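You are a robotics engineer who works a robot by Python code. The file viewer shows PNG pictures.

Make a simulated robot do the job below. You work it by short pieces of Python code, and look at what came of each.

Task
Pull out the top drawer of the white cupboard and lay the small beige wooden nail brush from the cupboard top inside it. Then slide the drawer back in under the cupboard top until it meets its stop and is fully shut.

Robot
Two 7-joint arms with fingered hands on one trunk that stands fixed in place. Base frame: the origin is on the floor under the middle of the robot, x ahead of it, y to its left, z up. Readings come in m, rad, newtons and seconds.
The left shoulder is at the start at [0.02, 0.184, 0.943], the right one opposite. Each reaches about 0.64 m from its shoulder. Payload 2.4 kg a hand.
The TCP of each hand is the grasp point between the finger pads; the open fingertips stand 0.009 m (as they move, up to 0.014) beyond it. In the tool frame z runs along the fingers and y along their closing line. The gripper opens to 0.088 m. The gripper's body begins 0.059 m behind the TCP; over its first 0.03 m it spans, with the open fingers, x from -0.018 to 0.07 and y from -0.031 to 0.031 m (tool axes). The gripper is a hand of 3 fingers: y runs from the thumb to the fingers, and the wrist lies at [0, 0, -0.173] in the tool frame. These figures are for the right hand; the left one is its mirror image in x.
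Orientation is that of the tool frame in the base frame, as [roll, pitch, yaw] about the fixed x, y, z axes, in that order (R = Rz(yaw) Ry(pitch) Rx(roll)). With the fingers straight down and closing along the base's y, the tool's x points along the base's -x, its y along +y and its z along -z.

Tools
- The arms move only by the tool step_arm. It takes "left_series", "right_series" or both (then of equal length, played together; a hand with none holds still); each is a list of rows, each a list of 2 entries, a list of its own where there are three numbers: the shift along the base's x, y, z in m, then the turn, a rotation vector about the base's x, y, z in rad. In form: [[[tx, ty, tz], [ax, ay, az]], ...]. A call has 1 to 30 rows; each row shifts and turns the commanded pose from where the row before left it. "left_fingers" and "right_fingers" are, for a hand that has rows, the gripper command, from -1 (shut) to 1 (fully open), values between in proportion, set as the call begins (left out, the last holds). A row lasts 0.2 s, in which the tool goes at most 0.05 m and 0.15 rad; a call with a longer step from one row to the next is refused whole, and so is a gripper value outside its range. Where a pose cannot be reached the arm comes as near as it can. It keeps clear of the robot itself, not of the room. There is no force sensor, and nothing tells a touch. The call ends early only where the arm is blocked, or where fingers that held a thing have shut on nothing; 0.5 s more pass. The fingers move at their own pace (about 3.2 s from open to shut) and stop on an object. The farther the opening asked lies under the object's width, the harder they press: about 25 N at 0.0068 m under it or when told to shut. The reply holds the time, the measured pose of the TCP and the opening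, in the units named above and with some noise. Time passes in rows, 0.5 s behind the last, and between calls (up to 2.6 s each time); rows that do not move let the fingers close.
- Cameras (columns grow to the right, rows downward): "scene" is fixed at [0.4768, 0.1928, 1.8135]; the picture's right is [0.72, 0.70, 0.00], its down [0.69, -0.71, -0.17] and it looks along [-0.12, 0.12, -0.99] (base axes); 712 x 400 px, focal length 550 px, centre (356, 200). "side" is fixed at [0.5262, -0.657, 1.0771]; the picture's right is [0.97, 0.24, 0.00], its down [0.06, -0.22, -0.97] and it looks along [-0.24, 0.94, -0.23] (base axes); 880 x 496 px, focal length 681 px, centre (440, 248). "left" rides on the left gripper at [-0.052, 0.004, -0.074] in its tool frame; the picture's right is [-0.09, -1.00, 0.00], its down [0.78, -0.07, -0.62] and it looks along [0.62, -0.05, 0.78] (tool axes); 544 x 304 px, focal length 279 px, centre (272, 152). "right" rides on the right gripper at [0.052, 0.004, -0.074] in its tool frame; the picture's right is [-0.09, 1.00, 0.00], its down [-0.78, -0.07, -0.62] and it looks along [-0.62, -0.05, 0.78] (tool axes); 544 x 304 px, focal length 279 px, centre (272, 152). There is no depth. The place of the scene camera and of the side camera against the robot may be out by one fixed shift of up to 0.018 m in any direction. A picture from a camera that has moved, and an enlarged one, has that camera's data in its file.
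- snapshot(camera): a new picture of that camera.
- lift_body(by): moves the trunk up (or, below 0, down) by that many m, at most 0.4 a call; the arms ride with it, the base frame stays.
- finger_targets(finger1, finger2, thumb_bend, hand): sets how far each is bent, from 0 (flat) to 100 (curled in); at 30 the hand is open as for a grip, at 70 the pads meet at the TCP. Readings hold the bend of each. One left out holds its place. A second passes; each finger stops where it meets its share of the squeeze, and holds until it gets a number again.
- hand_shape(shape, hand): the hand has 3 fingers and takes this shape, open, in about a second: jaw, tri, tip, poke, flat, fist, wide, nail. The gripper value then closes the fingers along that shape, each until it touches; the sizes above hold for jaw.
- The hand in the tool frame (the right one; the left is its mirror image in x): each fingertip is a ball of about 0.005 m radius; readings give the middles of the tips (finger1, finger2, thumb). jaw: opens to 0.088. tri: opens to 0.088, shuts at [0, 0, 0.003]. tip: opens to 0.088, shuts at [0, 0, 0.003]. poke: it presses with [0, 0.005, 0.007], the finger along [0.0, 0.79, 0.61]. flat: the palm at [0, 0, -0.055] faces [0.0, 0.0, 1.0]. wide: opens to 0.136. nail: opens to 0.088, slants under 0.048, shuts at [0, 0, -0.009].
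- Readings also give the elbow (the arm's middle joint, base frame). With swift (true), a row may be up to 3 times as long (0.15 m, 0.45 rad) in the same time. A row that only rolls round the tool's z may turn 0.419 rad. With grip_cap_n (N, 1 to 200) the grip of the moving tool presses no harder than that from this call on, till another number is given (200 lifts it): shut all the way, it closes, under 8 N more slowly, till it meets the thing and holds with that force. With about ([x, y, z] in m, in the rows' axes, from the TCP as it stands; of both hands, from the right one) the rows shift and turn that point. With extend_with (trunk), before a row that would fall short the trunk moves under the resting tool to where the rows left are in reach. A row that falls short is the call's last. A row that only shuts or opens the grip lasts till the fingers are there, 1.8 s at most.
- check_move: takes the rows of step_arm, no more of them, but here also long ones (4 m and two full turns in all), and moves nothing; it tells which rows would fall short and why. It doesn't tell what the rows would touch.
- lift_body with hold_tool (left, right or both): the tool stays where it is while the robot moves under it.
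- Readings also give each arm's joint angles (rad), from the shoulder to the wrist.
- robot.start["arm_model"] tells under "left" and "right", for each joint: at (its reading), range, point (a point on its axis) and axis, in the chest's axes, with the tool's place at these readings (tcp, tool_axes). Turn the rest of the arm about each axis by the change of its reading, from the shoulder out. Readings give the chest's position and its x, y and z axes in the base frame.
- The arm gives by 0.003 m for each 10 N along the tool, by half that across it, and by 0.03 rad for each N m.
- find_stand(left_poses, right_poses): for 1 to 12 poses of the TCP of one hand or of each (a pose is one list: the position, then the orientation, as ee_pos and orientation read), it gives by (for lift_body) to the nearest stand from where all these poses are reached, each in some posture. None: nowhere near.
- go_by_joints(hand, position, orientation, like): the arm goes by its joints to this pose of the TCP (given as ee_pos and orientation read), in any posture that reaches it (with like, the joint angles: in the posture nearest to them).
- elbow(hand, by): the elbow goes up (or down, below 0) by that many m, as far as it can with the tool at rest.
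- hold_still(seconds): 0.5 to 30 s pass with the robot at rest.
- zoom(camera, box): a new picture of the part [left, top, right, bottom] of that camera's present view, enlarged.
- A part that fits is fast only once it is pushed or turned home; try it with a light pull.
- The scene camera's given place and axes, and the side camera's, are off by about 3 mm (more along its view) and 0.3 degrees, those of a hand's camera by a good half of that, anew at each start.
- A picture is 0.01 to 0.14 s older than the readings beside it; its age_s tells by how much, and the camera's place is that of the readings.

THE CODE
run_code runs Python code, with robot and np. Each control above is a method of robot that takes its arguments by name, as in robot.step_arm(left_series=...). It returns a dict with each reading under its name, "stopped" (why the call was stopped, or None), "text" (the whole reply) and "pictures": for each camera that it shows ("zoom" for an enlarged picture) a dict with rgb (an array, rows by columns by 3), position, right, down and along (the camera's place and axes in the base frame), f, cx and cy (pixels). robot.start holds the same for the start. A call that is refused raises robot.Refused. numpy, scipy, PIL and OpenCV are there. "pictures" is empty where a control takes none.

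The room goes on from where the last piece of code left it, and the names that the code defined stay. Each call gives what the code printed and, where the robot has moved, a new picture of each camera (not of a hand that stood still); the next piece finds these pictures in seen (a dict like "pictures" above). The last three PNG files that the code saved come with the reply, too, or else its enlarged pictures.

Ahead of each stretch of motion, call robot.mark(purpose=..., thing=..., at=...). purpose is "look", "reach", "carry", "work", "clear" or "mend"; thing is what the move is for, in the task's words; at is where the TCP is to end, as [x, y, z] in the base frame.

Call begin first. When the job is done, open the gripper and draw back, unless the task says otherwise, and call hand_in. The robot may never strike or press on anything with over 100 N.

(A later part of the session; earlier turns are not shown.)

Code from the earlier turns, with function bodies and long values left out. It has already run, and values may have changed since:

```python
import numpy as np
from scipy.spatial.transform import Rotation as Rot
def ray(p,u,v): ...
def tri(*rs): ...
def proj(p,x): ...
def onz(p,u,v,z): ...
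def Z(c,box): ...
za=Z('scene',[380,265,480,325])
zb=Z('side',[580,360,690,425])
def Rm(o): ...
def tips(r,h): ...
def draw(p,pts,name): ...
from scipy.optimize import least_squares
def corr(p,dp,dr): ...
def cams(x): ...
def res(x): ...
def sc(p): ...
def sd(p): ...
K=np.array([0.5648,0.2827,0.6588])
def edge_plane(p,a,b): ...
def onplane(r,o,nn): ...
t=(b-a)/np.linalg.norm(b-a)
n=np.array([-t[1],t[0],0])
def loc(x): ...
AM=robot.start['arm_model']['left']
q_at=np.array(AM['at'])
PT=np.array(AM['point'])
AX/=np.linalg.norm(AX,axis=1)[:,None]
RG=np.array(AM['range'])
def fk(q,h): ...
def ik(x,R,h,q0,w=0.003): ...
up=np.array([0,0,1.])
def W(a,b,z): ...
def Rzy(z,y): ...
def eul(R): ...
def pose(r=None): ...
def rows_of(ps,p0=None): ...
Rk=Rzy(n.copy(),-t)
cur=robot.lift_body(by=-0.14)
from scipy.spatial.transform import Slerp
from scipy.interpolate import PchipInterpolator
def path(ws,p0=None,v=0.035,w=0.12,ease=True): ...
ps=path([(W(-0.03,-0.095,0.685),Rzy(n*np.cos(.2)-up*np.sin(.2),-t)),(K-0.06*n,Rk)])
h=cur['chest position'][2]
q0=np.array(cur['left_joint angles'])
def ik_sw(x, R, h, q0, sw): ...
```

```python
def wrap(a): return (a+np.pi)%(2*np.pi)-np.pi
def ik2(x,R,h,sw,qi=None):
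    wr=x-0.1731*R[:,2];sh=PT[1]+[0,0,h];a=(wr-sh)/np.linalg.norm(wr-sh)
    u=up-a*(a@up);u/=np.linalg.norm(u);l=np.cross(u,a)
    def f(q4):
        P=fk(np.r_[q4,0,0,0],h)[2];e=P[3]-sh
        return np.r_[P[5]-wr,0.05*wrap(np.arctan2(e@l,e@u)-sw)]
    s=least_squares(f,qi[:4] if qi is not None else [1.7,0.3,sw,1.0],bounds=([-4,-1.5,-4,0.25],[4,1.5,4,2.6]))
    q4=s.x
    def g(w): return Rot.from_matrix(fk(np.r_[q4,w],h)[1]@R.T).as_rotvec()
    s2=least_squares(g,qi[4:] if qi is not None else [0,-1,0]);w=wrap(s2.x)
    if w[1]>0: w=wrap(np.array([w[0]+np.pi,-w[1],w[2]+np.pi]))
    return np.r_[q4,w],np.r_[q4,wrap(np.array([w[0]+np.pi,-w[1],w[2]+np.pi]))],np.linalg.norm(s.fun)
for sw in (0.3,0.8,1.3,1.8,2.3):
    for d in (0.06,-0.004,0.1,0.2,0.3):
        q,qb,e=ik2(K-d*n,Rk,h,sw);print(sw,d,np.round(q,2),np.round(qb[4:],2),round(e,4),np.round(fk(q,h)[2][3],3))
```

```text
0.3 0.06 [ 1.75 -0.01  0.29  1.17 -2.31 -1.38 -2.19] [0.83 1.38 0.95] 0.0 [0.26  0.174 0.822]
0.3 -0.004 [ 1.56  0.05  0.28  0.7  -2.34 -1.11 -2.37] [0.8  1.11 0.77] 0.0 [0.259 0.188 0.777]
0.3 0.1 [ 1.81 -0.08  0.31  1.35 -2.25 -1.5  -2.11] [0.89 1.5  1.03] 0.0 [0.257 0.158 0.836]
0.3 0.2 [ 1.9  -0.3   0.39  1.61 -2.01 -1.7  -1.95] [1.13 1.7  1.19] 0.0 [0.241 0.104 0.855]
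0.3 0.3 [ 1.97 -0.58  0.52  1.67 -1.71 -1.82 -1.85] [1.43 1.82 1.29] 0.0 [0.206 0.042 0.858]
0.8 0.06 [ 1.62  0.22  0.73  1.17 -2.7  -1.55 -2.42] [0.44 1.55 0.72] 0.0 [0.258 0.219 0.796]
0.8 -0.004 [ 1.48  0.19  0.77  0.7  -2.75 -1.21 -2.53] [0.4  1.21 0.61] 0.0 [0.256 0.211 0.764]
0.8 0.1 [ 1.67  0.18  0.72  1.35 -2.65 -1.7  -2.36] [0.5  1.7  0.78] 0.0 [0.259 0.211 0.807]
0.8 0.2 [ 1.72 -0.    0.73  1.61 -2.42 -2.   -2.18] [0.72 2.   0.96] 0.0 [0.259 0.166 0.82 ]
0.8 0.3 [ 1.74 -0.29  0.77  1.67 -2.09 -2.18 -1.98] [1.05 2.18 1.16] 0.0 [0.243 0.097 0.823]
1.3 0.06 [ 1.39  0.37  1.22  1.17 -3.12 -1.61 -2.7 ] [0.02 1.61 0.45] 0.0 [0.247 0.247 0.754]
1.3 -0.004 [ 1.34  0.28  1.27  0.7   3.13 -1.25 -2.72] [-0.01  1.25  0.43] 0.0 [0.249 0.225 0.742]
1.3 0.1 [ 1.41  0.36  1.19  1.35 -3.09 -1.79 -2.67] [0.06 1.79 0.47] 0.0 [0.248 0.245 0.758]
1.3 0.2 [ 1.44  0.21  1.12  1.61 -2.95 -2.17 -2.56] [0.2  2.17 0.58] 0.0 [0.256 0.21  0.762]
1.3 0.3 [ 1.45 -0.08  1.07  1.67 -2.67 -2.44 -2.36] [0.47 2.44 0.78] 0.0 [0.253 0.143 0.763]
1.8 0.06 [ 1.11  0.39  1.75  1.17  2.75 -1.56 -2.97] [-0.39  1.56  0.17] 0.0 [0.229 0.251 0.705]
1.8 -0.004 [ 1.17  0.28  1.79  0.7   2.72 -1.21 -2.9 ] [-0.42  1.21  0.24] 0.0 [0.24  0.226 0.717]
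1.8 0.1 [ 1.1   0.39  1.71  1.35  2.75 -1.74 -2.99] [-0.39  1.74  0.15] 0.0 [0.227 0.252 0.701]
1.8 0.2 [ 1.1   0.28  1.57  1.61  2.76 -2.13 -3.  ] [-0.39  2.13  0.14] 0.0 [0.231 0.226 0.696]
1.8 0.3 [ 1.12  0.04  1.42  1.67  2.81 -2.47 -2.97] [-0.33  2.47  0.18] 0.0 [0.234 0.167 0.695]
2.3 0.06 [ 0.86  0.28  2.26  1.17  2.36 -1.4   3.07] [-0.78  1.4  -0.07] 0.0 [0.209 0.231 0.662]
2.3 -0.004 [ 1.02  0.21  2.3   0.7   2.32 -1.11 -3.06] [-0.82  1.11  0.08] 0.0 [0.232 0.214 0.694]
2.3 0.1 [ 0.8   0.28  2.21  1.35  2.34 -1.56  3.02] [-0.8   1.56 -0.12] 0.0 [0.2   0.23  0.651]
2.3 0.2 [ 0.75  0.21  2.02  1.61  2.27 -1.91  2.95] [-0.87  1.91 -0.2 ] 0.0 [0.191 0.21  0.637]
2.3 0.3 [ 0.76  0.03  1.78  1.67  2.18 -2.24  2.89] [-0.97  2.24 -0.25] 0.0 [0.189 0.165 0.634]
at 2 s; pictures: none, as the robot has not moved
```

```python
def jpath(qa,qb,h,N=16):
    return [fk(qa+(qb-qa)*s,h)[:2] for s in np.linspace(0,1,N+1)[1:]]
def first(tx): return tx.split('\n')[0]
for nm,R in (('straight',Rk),('pitch15',Rzy(n*np.cos(.26)-up*np.sin(.26),-t)),('yaw20 y-up',Rzy(n*np.cos(.35)+t*np.sin(.35),-up)),('yaw20 yup',Rzy(n*np.cos(.35)+t*np.sin(.35),up.copy()))):
  for sw in (0.4,0.9):
    q,qb,e=ik2(K-0.06*n,R,h,sw)
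    ps=jpath(q0,qb,h)
    print(nm,sw,np.round(qb,2),'max n',max(loc(p[0])[1] for p in ps))
    if nm=='straight': print([loc(p[0]).round(3).tolist() for p in ps])
    print(first(robot.check_move(left_series=rows_of(ps+[(K+0.004*n,R)]+[(K-d*n,R) for d in (0.1,0.15,0.2,0.25,0.3)]))['text']))
```

```text
straight 0.4 [1.73 0.04 0.37 1.17 0.75 1.42 0.91] max n -0.0081
[[-0.216, -0.114, 0.883], [-0.18, -0.086, 0.864], [-0.142, -0.063, 0.846], [-0.105, -0.044, 0.828], [-0.07, -0.03, 0.812], [-0.038, -0.02, 0.797], [-0.009, -0.013, 0.783], [0.015, -0.01, 0.769], [0.033, -0.008, 0.756], [0.045, -0.009, 0.744], [0.051, -0.011, 0.73], [0.051, -0.015, 0.717], [0.045, -0.022, 0.703], [0.034, -0.031, 0.688], [0.019, -0.044, 0.673], [0.0, -0.06, 0.659]]
every row is in reach
straight 0.9 [1.58 0.26 0.82 1.17 0.36 1.57 0.67] max n -0.0275
[[-0.214, -0.112, 0.877], [-0.175, -0.084, 0.851], [-0.134, -0.062, 0.826], [-0.093, -0.046, 0.803], [-0.054, -0.035, 0.782], [-0.017, -0.03, 0.763], [0.015, -0.028, 0.748], [0.041, -0.028, 0.735], [0.061, -0.029, 0.724], [0.073, -0.032, 0.715], [0.078, -0.034, 0.707], [0.076, -0.036, 0.699], [0.066, -0.039, 0.69], [0.049, -0.043, 0.68], [0.027, -0.05, 0.67], [0.0, -0.06, 0.659]]
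every row is in reach
pitch15 0.4 [1.88 0.07 0.38 1.26 0.96 1.21 0.81] max n -0.0211
every row is in reach
pitch15 0.9 [1.71 0.3  0.83 1.26 0.62 1.42 0.59] max n -0.0379
every row is in reach
yaw20 y-up 0.4 [1.84 0.21 0.32 1.48 0.31 1.33 2.68] max n -0.0089
every row is in reach
yaw20 y-up 0.9 [1.66 0.48 0.77 1.48 0.02 1.39 2.33] max n -0.0337
every row is in reach
yaw20 yup 0.4 [ 1.84  0.21  0.32  1.48  0.31  1.33 -0.46] max n -0.0089
every row is in reach
yaw20 yup 0.9 [ 1.66  0.48  0.77  1.48  0.02  1.39 -0.81] max n -0.0338
every row is in reach
at 2 s; pictures: scene, side
```

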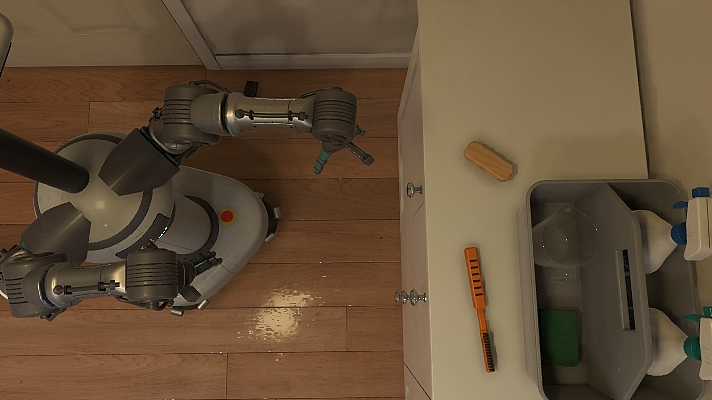

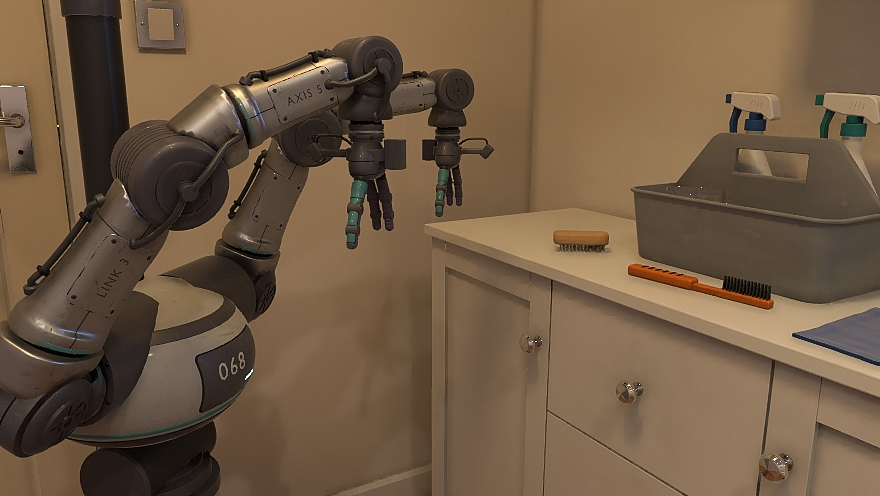

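```python
q,qk,e=ik2(K-0.06*n,Rk,h,0.8)
HP=np.array([[0,.056,.009],[0,-.056,.009],[-.07,0,-.06],[-.07,0,-.09],[0,0,.014],[.045,0,-.08]])
ss=np.linspace(0,1,17)[1:]
xa=fk(q0,h)[0];xb=K-0.06*n;dd=(xb-xa)/np.linalg.norm(xb-xa)
def qs(b): return [q0+(qk-q0)*s+np.r_[b[:4],0,0,0]*np.sin(np.pi*s)+np.r_[b[4:],0,0,0]*np.sin(2*np.pi*s) for s in ss]
def f(b):
    r=list(0.03*b)
    for q in qs(b):
        x=fk(q,h)[0];r+=list(np.cross(x-xa,dd))+[max(0,-0.15-q[1]),max(0,q[0]-2.85)]
    return np.array(r)
b=least_squares(f,np.zeros(8)).x;print(b.round(2))
ws=[]
for q in qs(b):
    x,R,P=fk(q,h);ws.append((x,R));print(q.round(2),loc(x).round(3),max(loc(x+R@p)[1] for p in HP),P[5].round(3))
ps=path(ws,w=0.14);print(len(ps))
print(first(robot.check_move(left_series=rows_of(ps+[(K+0.004*n,Rk)]+[(K-d*n,Rk) for d in (0.1,0.15,0.2,0.25,0.3)]))['text']))
```

```text
[-0.04 -0.12 -0.12  0.2   0.14  0.01  0.09  0.17]
[ 2.77  0.06 -0.64  1.24  0.19 -1.5   0.86] [-0.217 -0.13   0.87 ] -0.087 [0.308 0.34  1.043]
[ 2.73  0.05 -0.54  1.33  0.21 -1.3   0.85] [-0.183 -0.119  0.837] -0.0728 [0.327 0.321 1.009]
[ 2.68  0.04 -0.45  1.41  0.23 -1.1   0.84] [-0.149 -0.111  0.805] -0.0616 [0.345 0.302 0.974]
[ 2.61  0.03 -0.37  1.45  0.24 -0.89  0.83] [-0.117 -0.102  0.773] -0.0511 [0.36  0.282 0.939]
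[ 2.52  0.03 -0.3   1.47  0.26 -0.69  0.82] [-0.085 -0.092  0.742] -0.0399 [0.375 0.264 0.902]
[ 2.42  0.02 -0.24  1.45  0.27 -0.49  0.81] [-0.054 -0.08   0.712] -0.028 [0.388 0.249 0.864]
[ 2.3   0.02 -0.18  1.41  0.29 -0.28  0.81] [-0.025 -0.068  0.684] -0.0168 [0.4   0.235 0.825]
[ 2.17  0.03 -0.13  1.36  0.31 -0.08  0.8 ] [ 0.001 -0.058  0.658] -0.0077 [0.409 0.222 0.785]
[ 2.04  0.03 -0.07  1.29  0.32  0.12  0.79] [ 0.024 -0.051  0.636] -0.0019 [0.414 0.21  0.747]
[1.93 0.05 0.01 1.23 0.34 0.33 0.78] [ 0.04  -0.046  0.62 ] 0.0003 [0.415 0.199 0.711]
[1.83 0.06 0.09 1.18 0.36 0.53 0.77] [ 0.049 -0.044  0.61 ] -0.0006 [0.413 0.187 0.681]
[1.75 0.09 0.19 1.14 0.37 0.73 0.76] [ 0.05  -0.043  0.609] -0.0042 [0.41  0.175 0.659]
[1.69 0.12 0.31 1.12 0.39 0.94 0.75] [ 0.045 -0.044  0.614] -0.0106 [0.405 0.162 0.646]
[1.66 0.15 0.44 1.13 0.41 1.14 0.74] [ 0.034 -0.047  0.626] -0.0203 [0.402 0.147 0.642]
[1.63 0.18 0.58 1.14 0.42 1.34 0.73] [ 0.019 -0.052  0.641] -0.0337 [0.401 0.132 0.647]
[1.62 0.22 0.73 1.17 0.44 1.55 0.72] [ 0.    -0.06   0.659] -0.046 [0.4   0.118 0.659]
23
every row is in reach
at 2 s; pictures: scene, side
```

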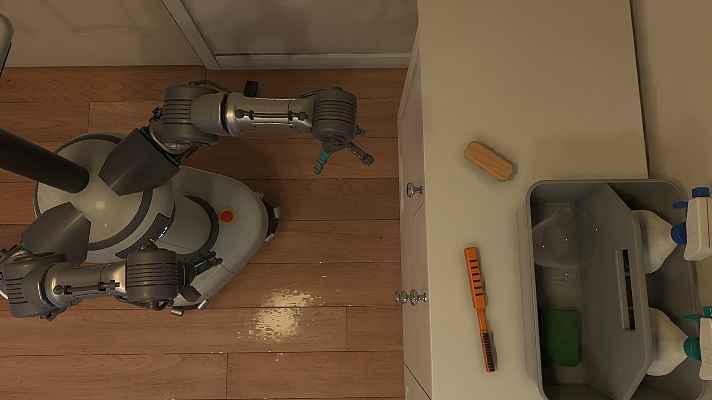

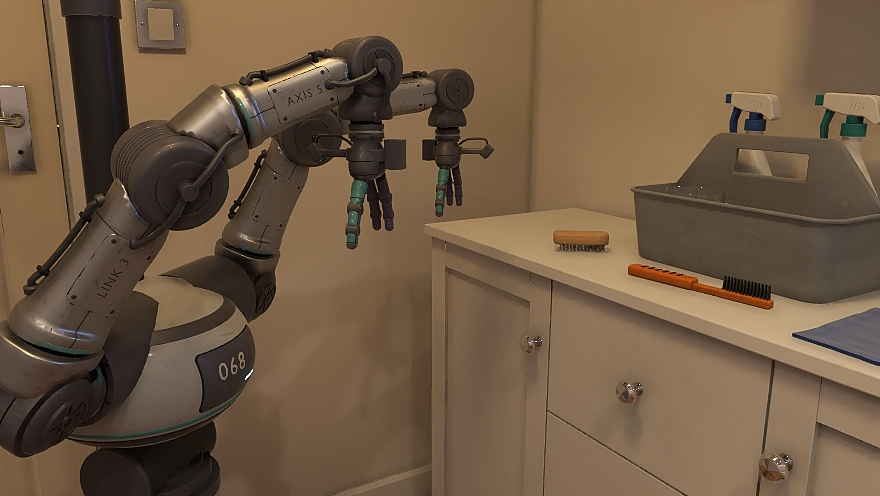

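```python
def des(s): return xa+(xb-xa)*(s+0.18*np.sin(np.pi*s))-0.02*n*np.sin(np.pi*s)
def qs(b): return [q0+(qk-q0)*s+b[:7]*np.sin(np.pi*s)+b[7:]*np.sin(2*np.pi*s) for s in ss]
def f(b):
    r=list(0.03*b);Rp=fk(q0,h)[1]
    for s,q in zip(ss,qs(b)):
        x,R,_=fk(q,h);r+=list(x-des(s))+[max(0,-0.1-q[1]),max(0,q[0]-2.85)]+list(0.3*Rot.from_matrix(R@Rp.T).as_rotvec());Rp=R
    return np.array(r)
b=least_squares(f,np.zeros(14)).x;print(b.round(2))
ws=[]
for q in qs(b):
    x,R,P=fk(q,h);ws.append((x,R));print(q.round(2),loc(x).round(3),max(loc(x+R@p)[1] for p in HP),P[5].round(3))
ws[-1]=(K-0.06*n,Rk)
ps=path(ws,w=0.14);print(len(ps))
print(first(robot.check_move(left_series=rows_of(ps+[(K+0.004*n,Rk)]+[(K-d*n,Rk) for d in (0.1,0.15,0.2,0.25,0.3)]))['text']))
```

```text
[ 0.43 -0.13 -0.12  0.83  0.44  0.33  0.15  0.04 -0.12 -0.06  0.01 -0.14
 -0.13  0.08]
[ 2.83  0.01 -0.69  1.3   0.23 -1.49  0.92] [-0.225 -0.141  0.882] -0.0962 [0.289 0.336 1.054]
[ 2.84 -0.04 -0.64  1.47  0.28 -1.27  0.96] [-0.202 -0.136  0.859] -0.0972 [0.292 0.317 1.029]
[ 2.85 -0.08 -0.59  1.62  0.34 -1.04  1.  ] [-0.179 -0.132  0.836] -0.0941 [0.293 0.3   1.   ]
[ 2.85 -0.1  -0.52  1.75  0.42 -0.79  1.02] [-0.156 -0.128  0.812] -0.0902 [0.295 0.283 0.969]
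[ 2.83 -0.1  -0.43  1.85  0.5  -0.54  1.02] [-0.134 -0.122  0.788] -0.0855 [0.298 0.267 0.937]
[ 2.78 -0.08 -0.34  1.93  0.58 -0.28  1.01] [-0.114 -0.116  0.767] -0.0807 [0.301 0.251 0.904]
[ 2.72 -0.04 -0.24  1.97  0.67 -0.01  0.99] [-0.096 -0.11   0.748] -0.0764 [0.305 0.234 0.873]
[ 2.64  0.02 -0.12  1.98  0.75  0.25  0.95] [-0.08  -0.105  0.732] -0.0731 [0.311 0.217 0.843]
[ 2.55  0.07 -0.01  1.97  0.8   0.5   0.91] [-0.067 -0.1    0.718] -0.0709 [0.318 0.199 0.817]
[2.44 0.13 0.11 1.92 0.84 0.73 0.87] [-0.054 -0.095  0.707] -0.069 [0.327 0.182 0.793]
[2.32 0.18 0.23 1.84 0.85 0.93 0.83] [-0.042 -0.09   0.698] -0.0667 [0.339 0.166 0.772]
[2.19 0.21 0.34 1.74 0.82 1.1  0.79] [-0.029 -0.084  0.69 ] -0.0634 [0.352 0.152 0.752]
[2.05 0.23 0.44 1.61 0.76 1.24 0.77] [-0.017 -0.077  0.684] -0.0593 [0.366 0.139 0.731]
[1.91 0.24 0.54 1.47 0.67 1.36 0.75] [-0.006 -0.07   0.677] -0.0552 [0.379 0.129 0.709]
[1.77 0.23 0.64 1.33 0.56 1.46 0.73] [ 0.001 -0.064  0.669] -0.0505 [0.391 0.122 0.685]
[1.62 0.22 0.73 1.17 0.44 1.55 0.72] [ 0.    -0.06   0.659] -0.046 [0.4   0.118 0.659]
16
every row is in reach
at 2 s; pictures: scene, side
```

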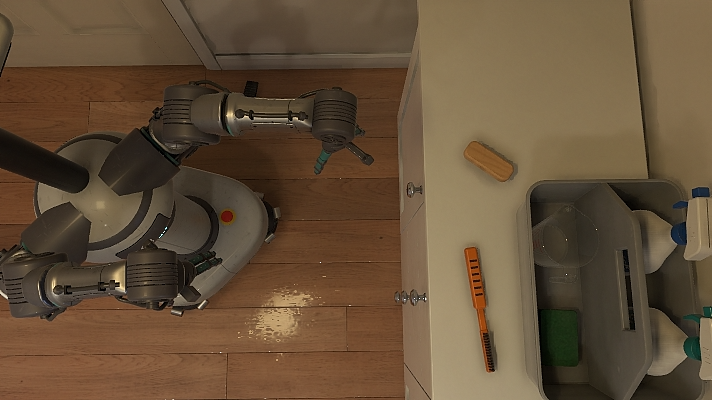

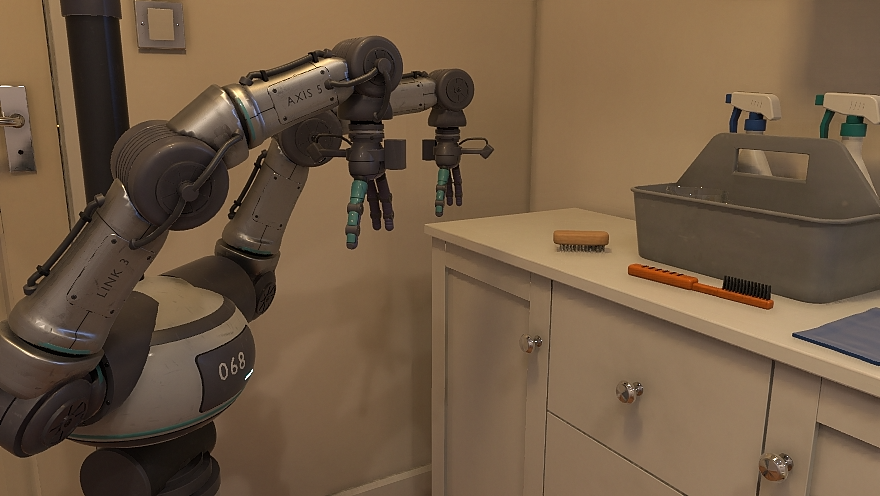

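```python
def show(r):
    print('stopped',r['stopped'],'t',r['clock'],'pos',r['left_ee_pos'],loc(np.array(r['left_ee_pos'])),'ori',r['left_orientation'],'gap',r['left_finger_gap'],'bend',r['left_bend'])
    print(' q',r['left_joint angles'],'elbow',r['left_elbow'],loc(np.array(r['left_elbow'])),'chest',r['chest position'],'tips',r['left_fingertips'],'right',r['right_ee_pos'])
cmd=None
def go(ps,p0=None,**k):
    global cur,cmd
    cur=robot.step_arm(left_series=rows_of(ps,p0),**k);cmd=ps[-1];show(cur)
    x,R=pose();print(' err',np.round(x-cmd[0],4),np.round(Rot.from_matrix(R@cmd[1].T).as_rotvec(),3))
    return cur
go(ps,left_fingers=0.35)
zi=Z('left',[180,90,370,196])
zj=Z('scene',[360,265,480,332])
print(proj(zi,K),proj(zi,K-0.0092*n))
draw(zi,[K,K-0.0092*n,K+0.0237*n],'c.png');draw(sc(zj),list(tips(cur,'left'))+[K],'d.png')
```

```text
stopped None t 6.4 pos [0.5215, 0.2403, 0.6585] [-0.0007 -0.0606  0.6585] ori [2.233, 1.568, 3.023] gap 0.0599 bend [43.0, 43.0, 44.0]
 q [1.785, -0.169, 0.042, 1.185, 1.047, 1.246, 1.058] elbow [0.2551, 0.1408, 0.8275] [-0.1191 -0.3192  0.8275] chest [0.0001, -0.0003, 0.8033] tips [[-0.0085, 0.0348, 0.0044], [0.008, 0.0346, 0.0043], [-0.0002, -0.036, 0.0036]] right [0.2725, 0.038, 0.9248]
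 err [-0.0009  0.0001 -0.0003] [0.    0.003 0.003]
[271.87132077 -72.66327459] [272.20794589 -51.41385787]
at 6 s; pictures: scene, left, side, c.png, d.png
```

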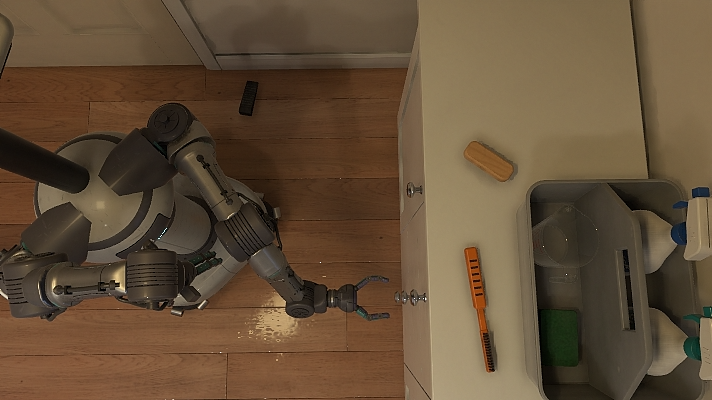

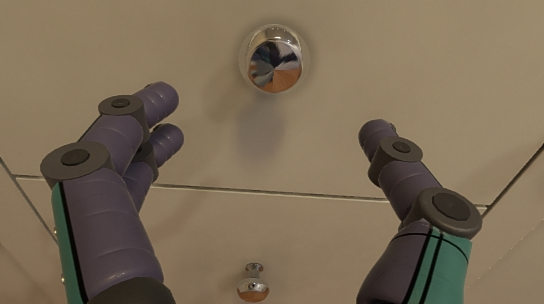

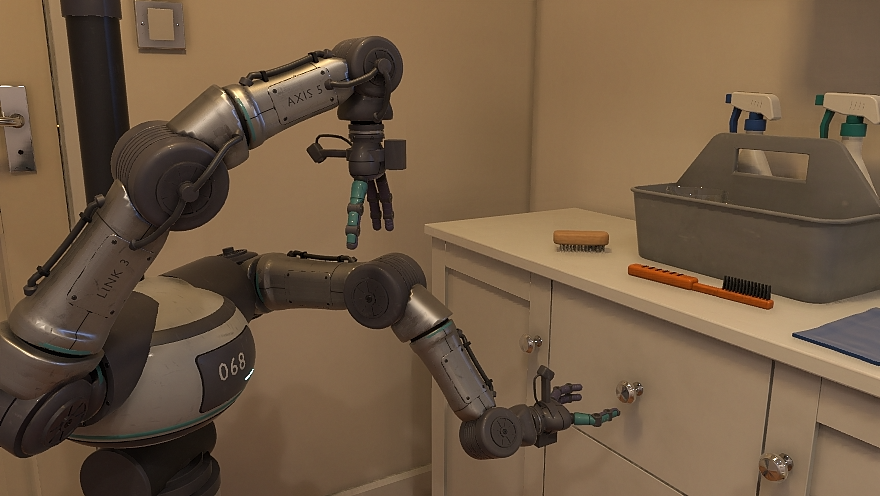

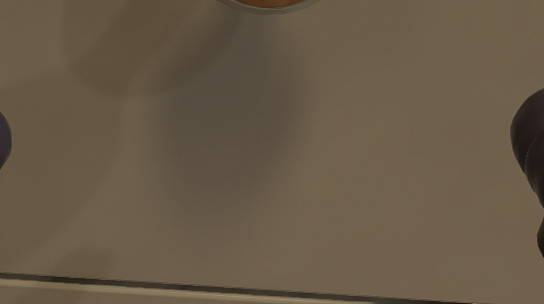

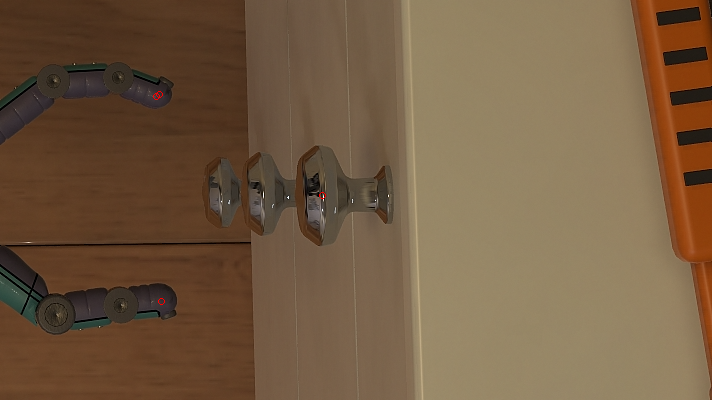

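```python
zi=Z('left',[200,15,350,99])
draw(zi,[K,K-0.0092*n],'c.png');print(proj(zi,K-0.0092*n))
print(tri(ray(seen['left'],274,69),ray(sc(za),222,219),ray(sd(zb),337,258)))
print(loc(onplane(ray(seen['left'],274,69),K-0.0092*n,n)))
```

```text
[272.23361466 206.0640277 ]
(array([0.55811185, 0.27636819, 0.65948098]), [np.float64(0.0007332337232661695), np.float64(0.00018401731890243443), np.float64(0.0006342249930826613)])
[-6.000e-04 -9.200e-03  6.602e-01]
at 6 s; pictures: c.png
```

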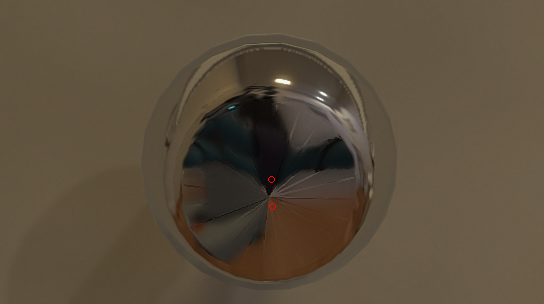

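```python
G=W(-0.0005,0.008,0.6595)
robot.mark(purpose='reach',thing='knob of the top drawer',at=G.tolist())
go(path([(G,Rk)],v=0.02))
go([(G,Rk)],p0=cmd,left_fingers=-1)
zj=Z('scene',[370,265,470,325]);zk=Z('side',[560,345,700,424])
```

```text
stopped None t 7.9 pos [0.57, 0.2897, 0.6593] [-0.0013  0.0086  0.6593] ori [2.203, 1.567, 2.991] gap 0.0599 bend [43.0, 43.0, 44.0]
 q [1.573, -0.038, 0.016, 0.674, 1.042, 1.019, 0.815] elbow [0.2587, 0.1746, 0.7777] [-0.1404 -0.2927  0.7777] chest [0.0002, -0.0002, 0.8033] tips [[-0.0085, 0.0348, 0.0044], [0.008, 0.0346, 0.0043], [-0.0002, -0.036, 0.0036]] right [0.2726, 0.0381, 0.9247]
 err [-0.0001  0.001  -0.0002] [0.001 0.004 0.001]
stopped None t 10.6 pos [0.5714, 0.2877, 0.6605] [0.0011 0.0082 0.6605] ori [-0.326, 1.569, 0.46] gap 0.0179 bend [71.0, 71.0, 59.0]
 q [1.569, -0.037, 0.016, 0.663, 1.04, 1.016, 0.815] elbow [0.2587, 0.1746, 0.7777] [-0.1404 -0.2927  0.7777] chest [0.0013, 0.0005, 0.8026] tips [[-0.0079, 0.0064, 0.001], [0.0077, 0.0067, 0.0013], [-0.0002, -0.0141, 0.0012]] right [0.2752, 0.0373, 0.9254]
 err [ 0.0013 -0.001   0.001 ] [ 0.001 -0.002 -0.001]
at 11 s; pictures: scene, left, side, 049_zoom.png, 050_zoom.png
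```

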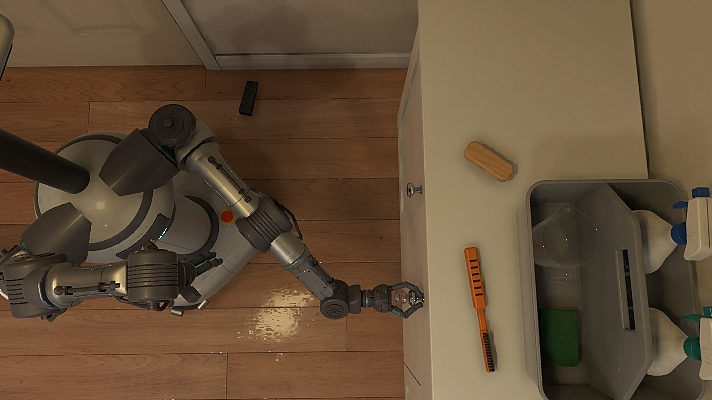

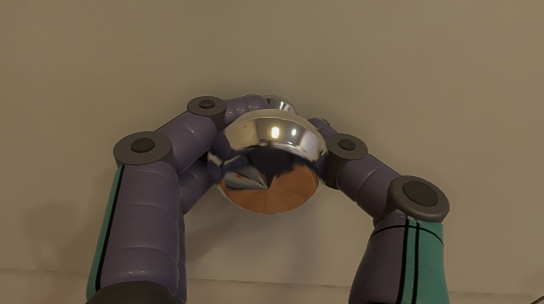

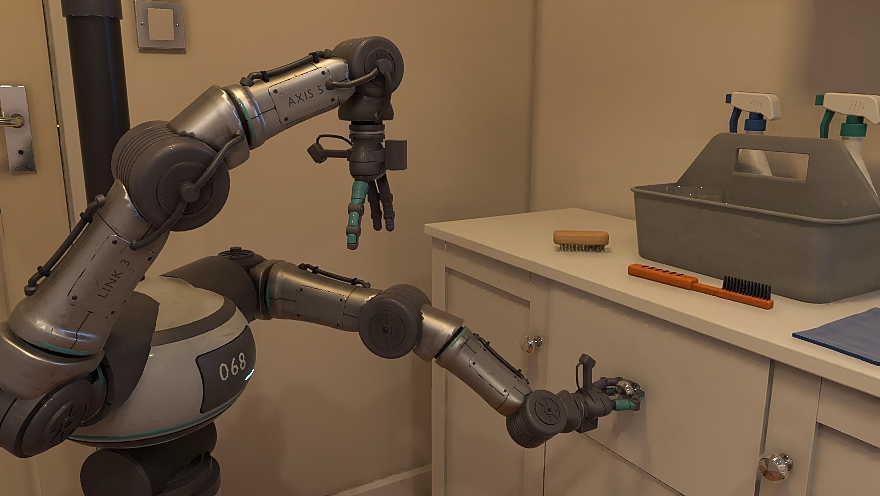

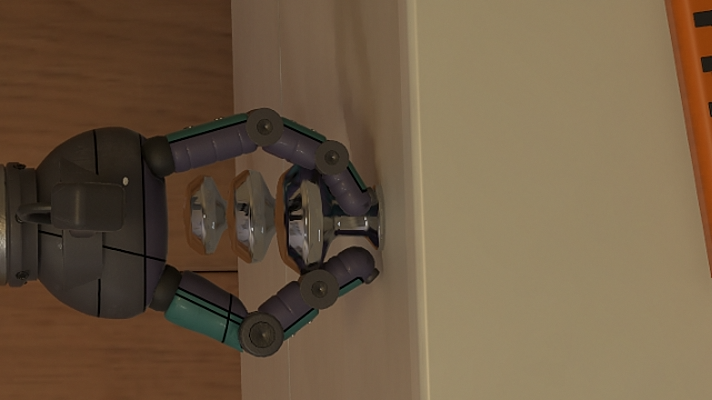

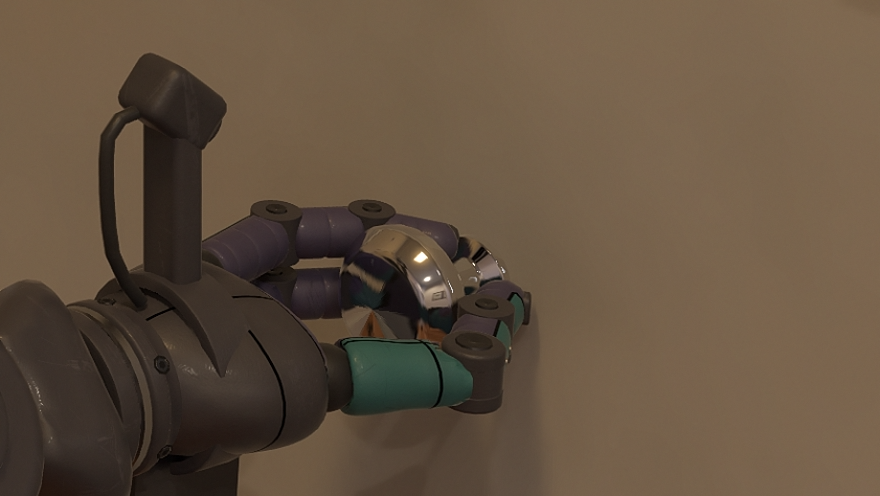

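```python
ps=path([(G-0.20*n,Rk)],p0=cmd,v=0.015)
tx=first(robot.check_move(left_series=rows_of(ps+[(G-d*n,Rk) for d in (0.22,0.24,0.26,0.28,0.30)],cmd))['text']);print(len(ps),tx)
if tx.startswith('every'):
    robot.mark(purpose='work',thing='pull out the top drawer',at=(G-0.20*n).tolist())
    go(ps,p0=cmd)
```

```text
16 every row is in reach
stopped None t 14.2 pos [0.4301, 0.1467, 0.6603] [ 6.000e-04 -1.914e-01  6.603e-01] ori [-1.788, 1.568, -0.998] gap 0.0174 bend [71.0, 71.0, 60.0]
 q [1.894, -0.244, 0.415, 1.595, 1.073, 1.721, 1.162] elbow [0.2459, 0.1155, 0.8534] [-0.1078 -0.3436  0.8534] chest [0.0009, 0.0004, 0.8029] tips [[-0.0079, 0.0064, 0.001], [0.0079, 0.0066, 0.0011], [-0.0002, -0.0141, 0.0012]] right [0.2747, 0.0373, 0.9256]
 err [ 0.0012 -0.0004  0.0008] [-0.002 -0.002  0.003]
at 14 s; pictures: scene, left, side
```

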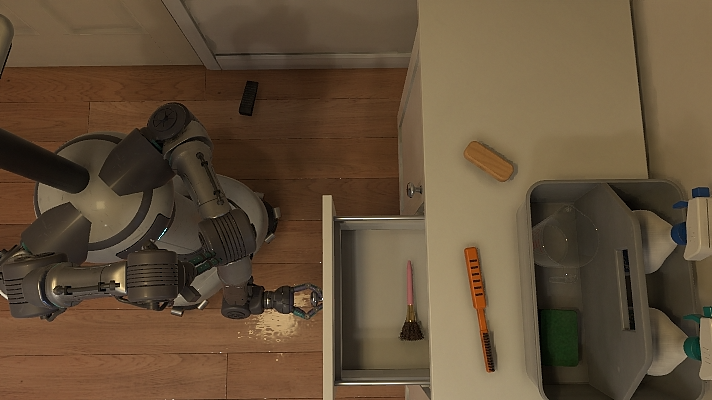

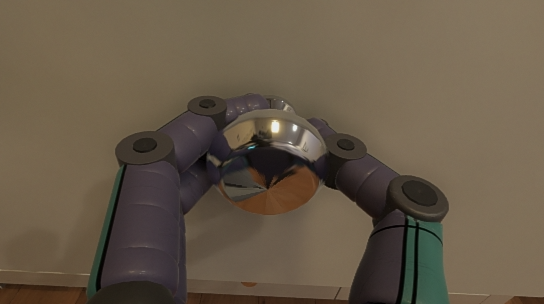

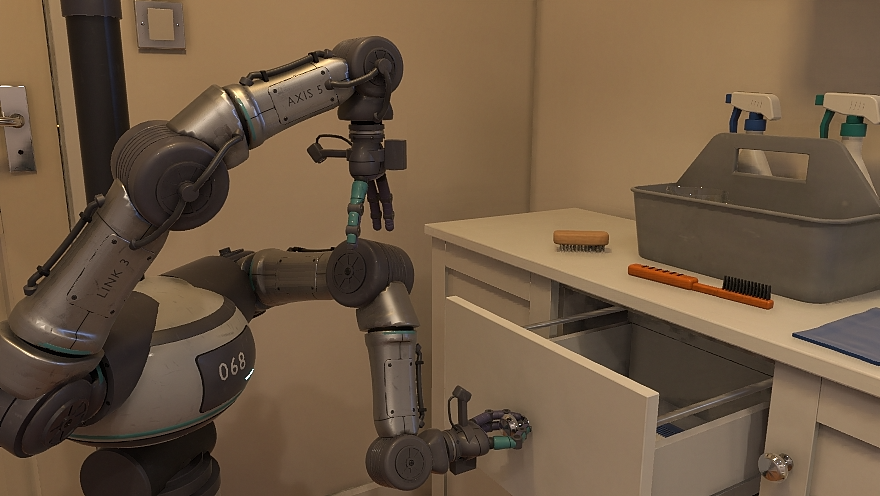

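```python
zl=Z('scene',[300,185,450,269]);zm=Z('scene',[300,316,450,400]);zn=Z('side',[430,270,830,496])
s20=dict(seen)
```

```text
at 14 s; pictures: 055_zoom.png, 056_zoom.png, 057_zoom.png
```

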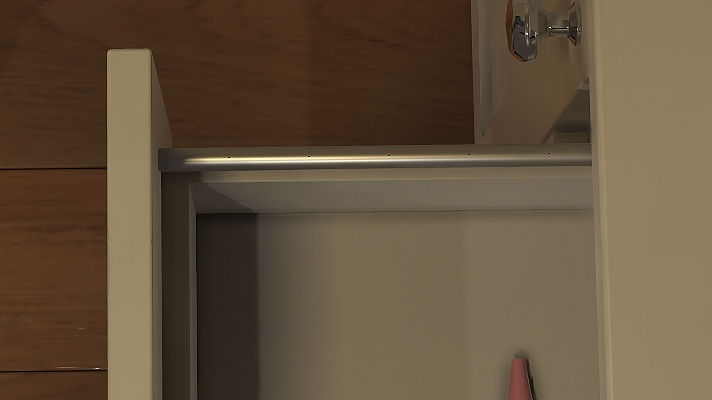

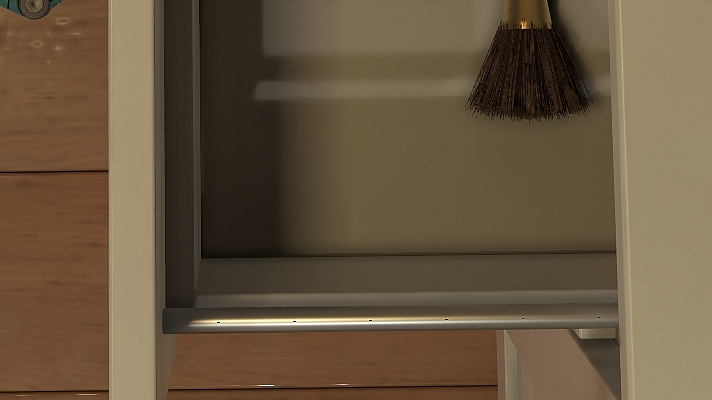

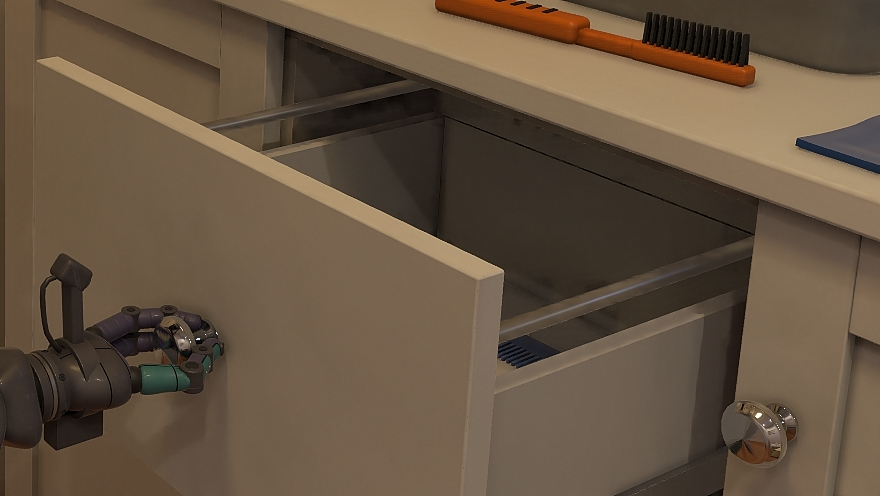

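```python
print('panel TL',loc(tri(ray(sc(zl),108,50),ray(sd(zn),37,61))[0]),loc(tri(ray(sc(zl),150,49),ray(sd(zn),58,57))[0]))
def pl(p,a,b):
    o,nn=edge_plane(p,a,b);return o,nn
print('rail L',loc(onplane(ray(sd(zn),300,108),*pl(sc(zl),(160,160),(590,155)))))
print('rail R',loc(onplane(ray(sd(zn),620,290),*pl(sc(zm),(165,321),(617,316)))))
print('side L inner top',loc(onplane(ray(sd(zn),350,138),*pl(sc(zl),(200,183),(590,178)))))
print('side R inner top',loc(onplane(ray(sd(zn),620,332),*pl(sc(zm),(200,294),(617,289)))))
print('back corner',loc(onplane(ray(sd(zn),443,116),*pl(sc(zl),(200,183),(590,178)))))
for z in (0.54,0.55,0.56,0.57,0.58,0.6):
    print(z,loc(onz(sc(zl),400,211,z)),loc(onz(sc(zm),400,255.5,z)),loc(onz(sc(zl),197,213,z)),'pink',loc(onz(sc(zl),518,358,z)),loc(onz(sc(zm),467,110,z)))
print(loc(onz(sc(zl),189,183,0.69)),loc(sc(zl)['position']))
print('comb',loc(onz(sd(zn),525,337,0.565)))
```

```text
panel TL [-0.1956 -0.1806  0.775 ] [-0.1957 -0.1637  0.7752]
rail L [-0.1586  0.0233  0.7167]
rail R [ 0.1587 -0.0273  0.7168]
side L inner top [-0.1527  0.0687  0.6868]
side R inner top [ 0.1526 -0.0152  0.6862]
back corner [-0.1525  0.1653  0.687 ]
0.54 [-0.1575 -0.0526  0.54  ] [ 0.1563 -0.0599  0.54  ] [-0.158 -0.152  0.54 ] pink [-0.085   0.0029  0.54  ] [ 0.0905 -0.0267  0.54  ]
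0.55 [-0.1563 -0.0531  0.55  ] [ 0.1551 -0.0604  0.55  ] [-0.1567 -0.1518  0.55  ] pink [-0.0843  0.002   0.55  ] [ 0.0898 -0.0274  0.55  ]
0.56 [-0.1551 -0.0536  0.56  ] [ 0.1538 -0.0608  0.56  ] [-0.1555 -0.1515  0.56  ] pink [-0.0837  0.001   0.56  ] [ 0.089  -0.0281  0.56  ]
0.57 [-0.1538 -0.0542  0.57  ] [ 0.1526 -0.0613  0.57  ] [-0.1543 -0.1512  0.57  ] pink [-8.3e-02  1.0e-04  5.7e-01] [ 0.0883 -0.0288  0.57  ]
0.58 [-0.1526 -0.0547  0.58  ] [ 0.1513 -0.0617  0.58  ] [-0.1531 -0.151   0.58  ] pink [-0.0824 -0.0009  0.58  ] [ 0.0876 -0.0296  0.58  ]
0.6 [-0.1502 -0.0557  0.6   ] [ 0.1488 -0.0627  0.6   ] [-0.1506 -0.1504  0.6   ] pink [-0.0811 -0.0028  0.6   ] [ 0.0861 -0.031   0.6   ]
[-0.1527 -0.1514  0.69  ] [-0.0023 -0.1181  1.8098]
comb [-0.0264  0.1273  0.565 ]
at 14 s; pictures: none, as the robot has not moved
```

```python
Mloc=np.array([t,n,up]);K0=np.array([K[0],K[1],0])
def L(X): return (np.atleast_2d(X)-K0)@Mloc.T
def boxes(d):
    return {'panel':([-.197,.019-d,.54],[.197,.038-d,.776]),'infront':([-.165,.038-d,.56],[.165,.05-d,.688]),
    'sideL':([-.166,.038-d,.56],[-.152,.38-d,.723]),'sideR':([.152,.038-d,.56],[.166,.38-d,.723]),
    'floor':([-.166,.038-d,.55],[.166,.38-d,.575]),'top':([-.61,.009,.774],[.61,.42,.801]),
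    'doorL':([-.6,.019,0],[-.18,.42,.78]),'doorR':([.18,.019,0],[.6,.42,.78]),'caddy':([-.195,.16,.8],[.2,.42,.92]),
    'knob':([-.018,-.01-d,.641],[.018,.02-d,.677]),'knobL':([-.245,-.01,.64],[-.209,.02,.676]),'pink':([-.085,.19-d,.575],[.09,.21-d,.595])}
HS=np.array([[0,0,-.173,.047],[0,0,-.135,.036],[0,0,-.105,.026],[0,0,-.078,.031],[-.057,.004,-.079,.017],[-.045,.004,-.097,.008],[.036,0,-.08,.022],
 [0,.04,-.034,.016],[0,-.04,-.034,.013],[0,.034,-.012,.014],[0,-.034,-.012,.011],[.008,.028,.004,.006],[-.008,.028,.004,.006],[0,-.028,.004,.006]])
L1=np.linalg.norm(PT[3]-PT[1]);L2=np.linalg.norm(PT[5]-PT[3])
def elbow_at(wr,h,sw):
    sh=PT[1]+[0,0,h];D=np.linalg.norm(wr-sh);a=(wr-sh)/D;u=up-a*(a@up);u/=np.linalg.norm(u);l=np.cross(u,a)
    c=(L1**2-L2**2+D**2)/(2*D);r=np.sqrt(max(L1**2-c**2,0));return sh+a*c+r*(u*np.cos(sw)+l*np.sin(sw)),D
def spheres(x,R,el):
    wr=x-0.173*R[:,2]
    C=np.vstack([x+HS[:,:3]@R.T,[wr+(el-wr)*s for s in np.linspace(.15,1,12)]]);r=np.r_[HS[:,3],[.038]*10,.045,.058];return C,r
def clr(C,r,d,skip=()):
    P=L(C);o={}
    for k,(lo,hi) in boxes(d).items():
        if k in skip: continue
        q=np.maximum(np.array(lo)-P,P-np.array(hi));s=np.linalg.norm(np.maximum(q,0),axis=1)+np.minimum(q.max(1),0)-r;o[k]=(round(float(s.min()),4),int(s.argmin()))
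    return o
def Rg(az,th):
    a=np.array([np.cos(az),np.sin(az),0]);return Rzy(a*np.sin(th)-up*np.cos(th),np.cross(up,a))
from scipy.optimize import differential_evolution
def ev(v,th,d,full=False):
    x=W(v[0],v[1],0.60);R=Rg(v[2],th);wr=x-0.173*R[:,2];el,D=elbow_at(wr,v[3],v[4])
    o=clr(*spheres(x,R,el),d,skip=('floor','caddy','knob','knobL','doorR'))
    a=np.array([np.cos(v[2]),np.sin(v[2]),0])
    o2=clr(np.array([x-0.012*up+a*s for s in(-.01,.02,.05)]),np.full(3,.018),d,skip=('floor','caddy','knob','knobL','doorR','doorL','top'))
    m=min(min(a for a,_ in o.values()),min(a for a,_ in o2.values()))-5*max(0,D-.455)
    return (o,o2) if full else -m
for d in (0.2,0.235,0.27):
    for th in (20,30,40,50):
        s=differential_evolution(ev,[(-.13,.13),(-.22,.08),(-1.2,2.5),(.79,1.1),(-.8,.8)],args=(np.radians(th),d),seed=1,maxiter=45,popsize=10,polish=False)
        print(d,th,round(-s.fun,3),s.x.round(3))
```

```text
0.2 20 0.004 [-0.062 -0.093 -0.948  0.887  0.21 ]
0.2 30 -0.004 [-0.111 -0.22  -0.272  0.867  0.113]
0.2 40 -0.002 [-0.102 -0.22  -0.3    0.879  0.365]
0.2 50 -0.001 [ 0.049 -0.22  -0.321  0.846  0.135]
0.235 20 0.02 [-0.04  -0.11  -0.96   0.899  0.34 ]
0.235 30 0.007 [-0.086  0.01   0.563  0.856  0.279]
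0.235 40 0.001 [ 0.006 -0.094 -0.695  0.876  0.37 ]
0.235 50 -0.016 [-0.082 -0.171  0.778  0.875 -0.47 ]
0.27 20 0.026 [-0.019 -0.149 -1.198  0.921  0.627]
0.27 30 0.026 [ 1.000e-03 -1.510e-01 -1.196e+00  8.880e-01  6.140e-01]
0.27 40 0.02 [-0.062 -0.01   0.578  0.869  0.357]
0.27 50 0.006 [-0.053 -0.005  0.512  0.873  0.326]
at 14 s; pictures: none, as the robot has not moved
```

```python
robot.mark(purpose='work',thing='pull out the top drawer',at=(G-0.28*n).tolist())
for d in (0.216,0.232,0.248,0.264,0.28):
    x0=cmd[0];x1=G-d*n
    go([(x0+(x1-x0)*s,Rk) for s in (.5,1)],p0=cmd)
    e=(pose()[0]-cmd[0])@n;print('d',d,'lag',round(e,4))
    if e>0.0022 or cur['stopped'] or cur['left_finger_gap']>0.0195: break
```

```text
stopped None t 15.0 pos [0.4195, 0.1357, 0.6602] [ 0.0009 -0.2067  0.6602] ori [-1.805, 1.567, -1.019] gap 0.0174 bend [71.0, 71.0, 60.0]
 q [1.899, -0.271, 0.445, 1.62, 1.101, 1.761, 1.178] elbow [0.2396, 0.1087, 0.8545] [-0.1074 -0.3528  0.8545] chest [0.0008, 0.0004, 0.8029] tips [[-0.0079, 0.0064, 0.001], [0.0079, 0.0066, 0.0011], [-0.0002, -0.0141, 0.0012]] right [0.2747, 0.0371, 0.9256]
 err [ 0.0019 -0.0001  0.0007] [-0.003 -0.002 -0.001]
d 0.216 lag 0.0013
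stopped None t 15.7 pos [0.4079, 0.1258, 0.6609] [-3.000e-04 -2.219e-01  6.609e-01] ori [-1.655, 1.566, -0.866] gap 0.017 bend [71.0, 70.0, 60.0]
 q [1.899, -0.298, 0.476, 1.639, 1.133, 1.801, 1.192] elbow [0.2414, 0.1029, 0.8549] [-0.102  -0.3557  0.8549] chest [0.0008, 0.0004, 0.8029] tips [[-0.0079, 0.0064, 0.001], [0.0078, 0.007, 0.0008], [-0.0002, -0.0141, 0.0012]] right [0.2747, 0.0372, 0.9256]
 err [0.0016 0.0014 0.0014] [-0.004 -0.003  0.002]
d 0.232 lag 0.0021
stopped None t 16.4 pos [0.3965, 0.1135, 0.6595] [ 3.000e-04 -2.386e-01  6.595e-01] ori [-1.621, 1.566, -0.834] gap 0.017 bend [71.0, 70.0, 60.0]
 q [1.901, -0.326, 0.508, 1.655, 1.164, 1.84, 1.208] elbow [0.2367, 0.0954, 0.853] [-0.1001 -0.3643  0.853 ] chest [0.0009, 0.0004, 0.8029] tips [[-0.0079, 0.0064, 0.001], [0.0078, 0.007, 0.0008], [-0.0002, -0.0141, 0.0012]] right [0.2747, 0.0372, 0.9256]
 err [0.0015 0.0004 0.    ] [-0.004 -0.003  0.   ]
d 0.248 lag 0.0014
stopped None t 17.1 pos [0.385, 0.1026, 0.6608] [-1.000e-04 -2.545e-01  6.608e-01] ori [-1.728, 1.567, -0.936] gap 0.0173 bend [71.0, 70.0, 60.0]
 q [1.899, -0.356, 0.539, 1.665, 1.194, 1.876, 1.22] elbow [0.2371, 0.0868, 0.8539] [-0.0937 -0.3701  0.8539] chest [0.0009, 0.0004, 0.8029] tips [[-0.0079, 0.0064, 0.001], [0.0078, 0.007, 0.0008], [-0.0002, -0.0141, 0.0012]] right [0.2747, 0.0372, 0.9256]
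 err [0.0013 0.0008 0.0013] [-0.003 -0.002  0.005]
d 0.264 lag 0.0015
stopped None t 17.9 pos [0.3741, 0.0909, 0.6596] [ 4.000e-04 -2.705e-01  6.596e-01] ori [-1.765, 1.566, -0.976] gap 0.0174 bend [71.0, 70.0, 60.0]
 q [1.895, -0.386, 0.572, 1.669, 1.227, 1.915, 1.232] elbow [0.2323, 0.0811, 0.851] [-0.0931 -0.3775  0.851 ] chest [0.0009, 0.0004, 0.8029] tips [[-0.0079, 0.0064, 0.001], [0.0078, 0.007, 0.0008], [-0.0008, -0.0128, -0.0001]] right [0.2747, 0.0372, 0.9256]
 err [0.0017 0.0005 0.0001] [-0.004 -0.003  0.002]
d 0.28 lag 0.0015
at 18 s; pictures: scene, left, side
```

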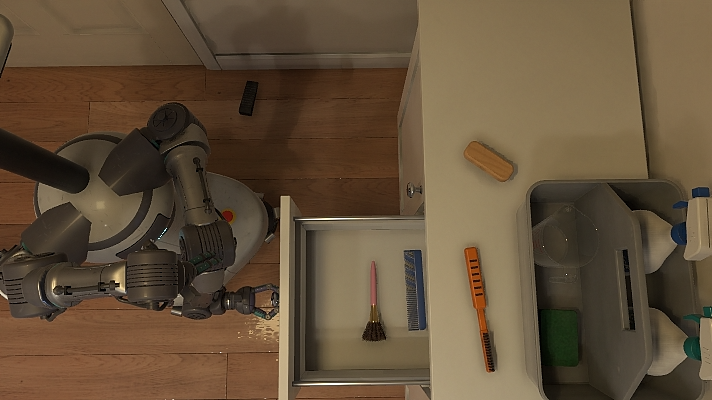

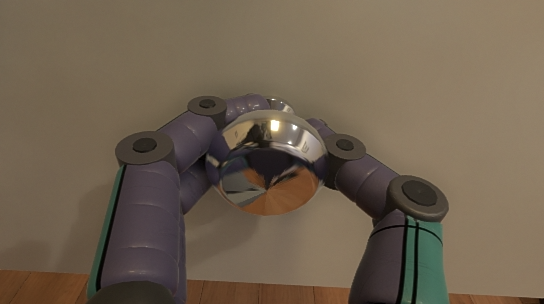

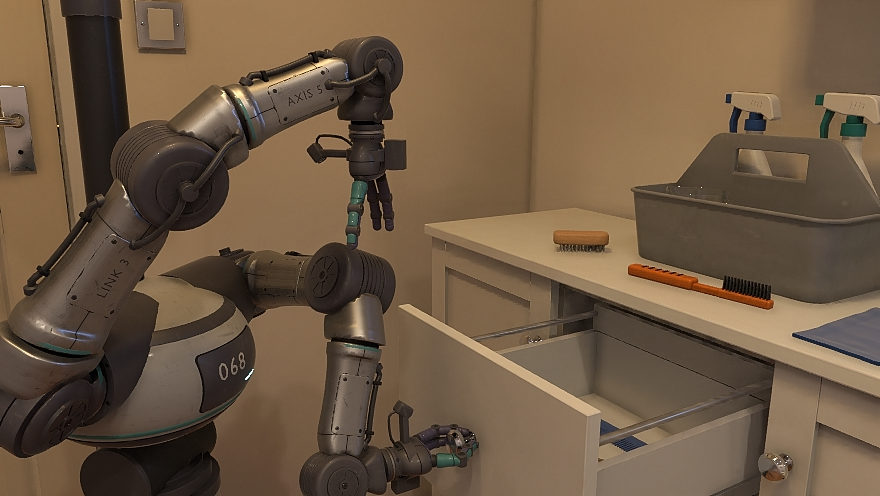

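```python
s28=dict(seen)
zo=Z('side',[560,370,720,460]);zp=Z('scene',[270,205,510,340]);zq=Z('scene',[445,125,585,204])
```

```text
at 18 s; pictures: 064_zoom.png, 065_zoom.png, 066_zoom.png
```

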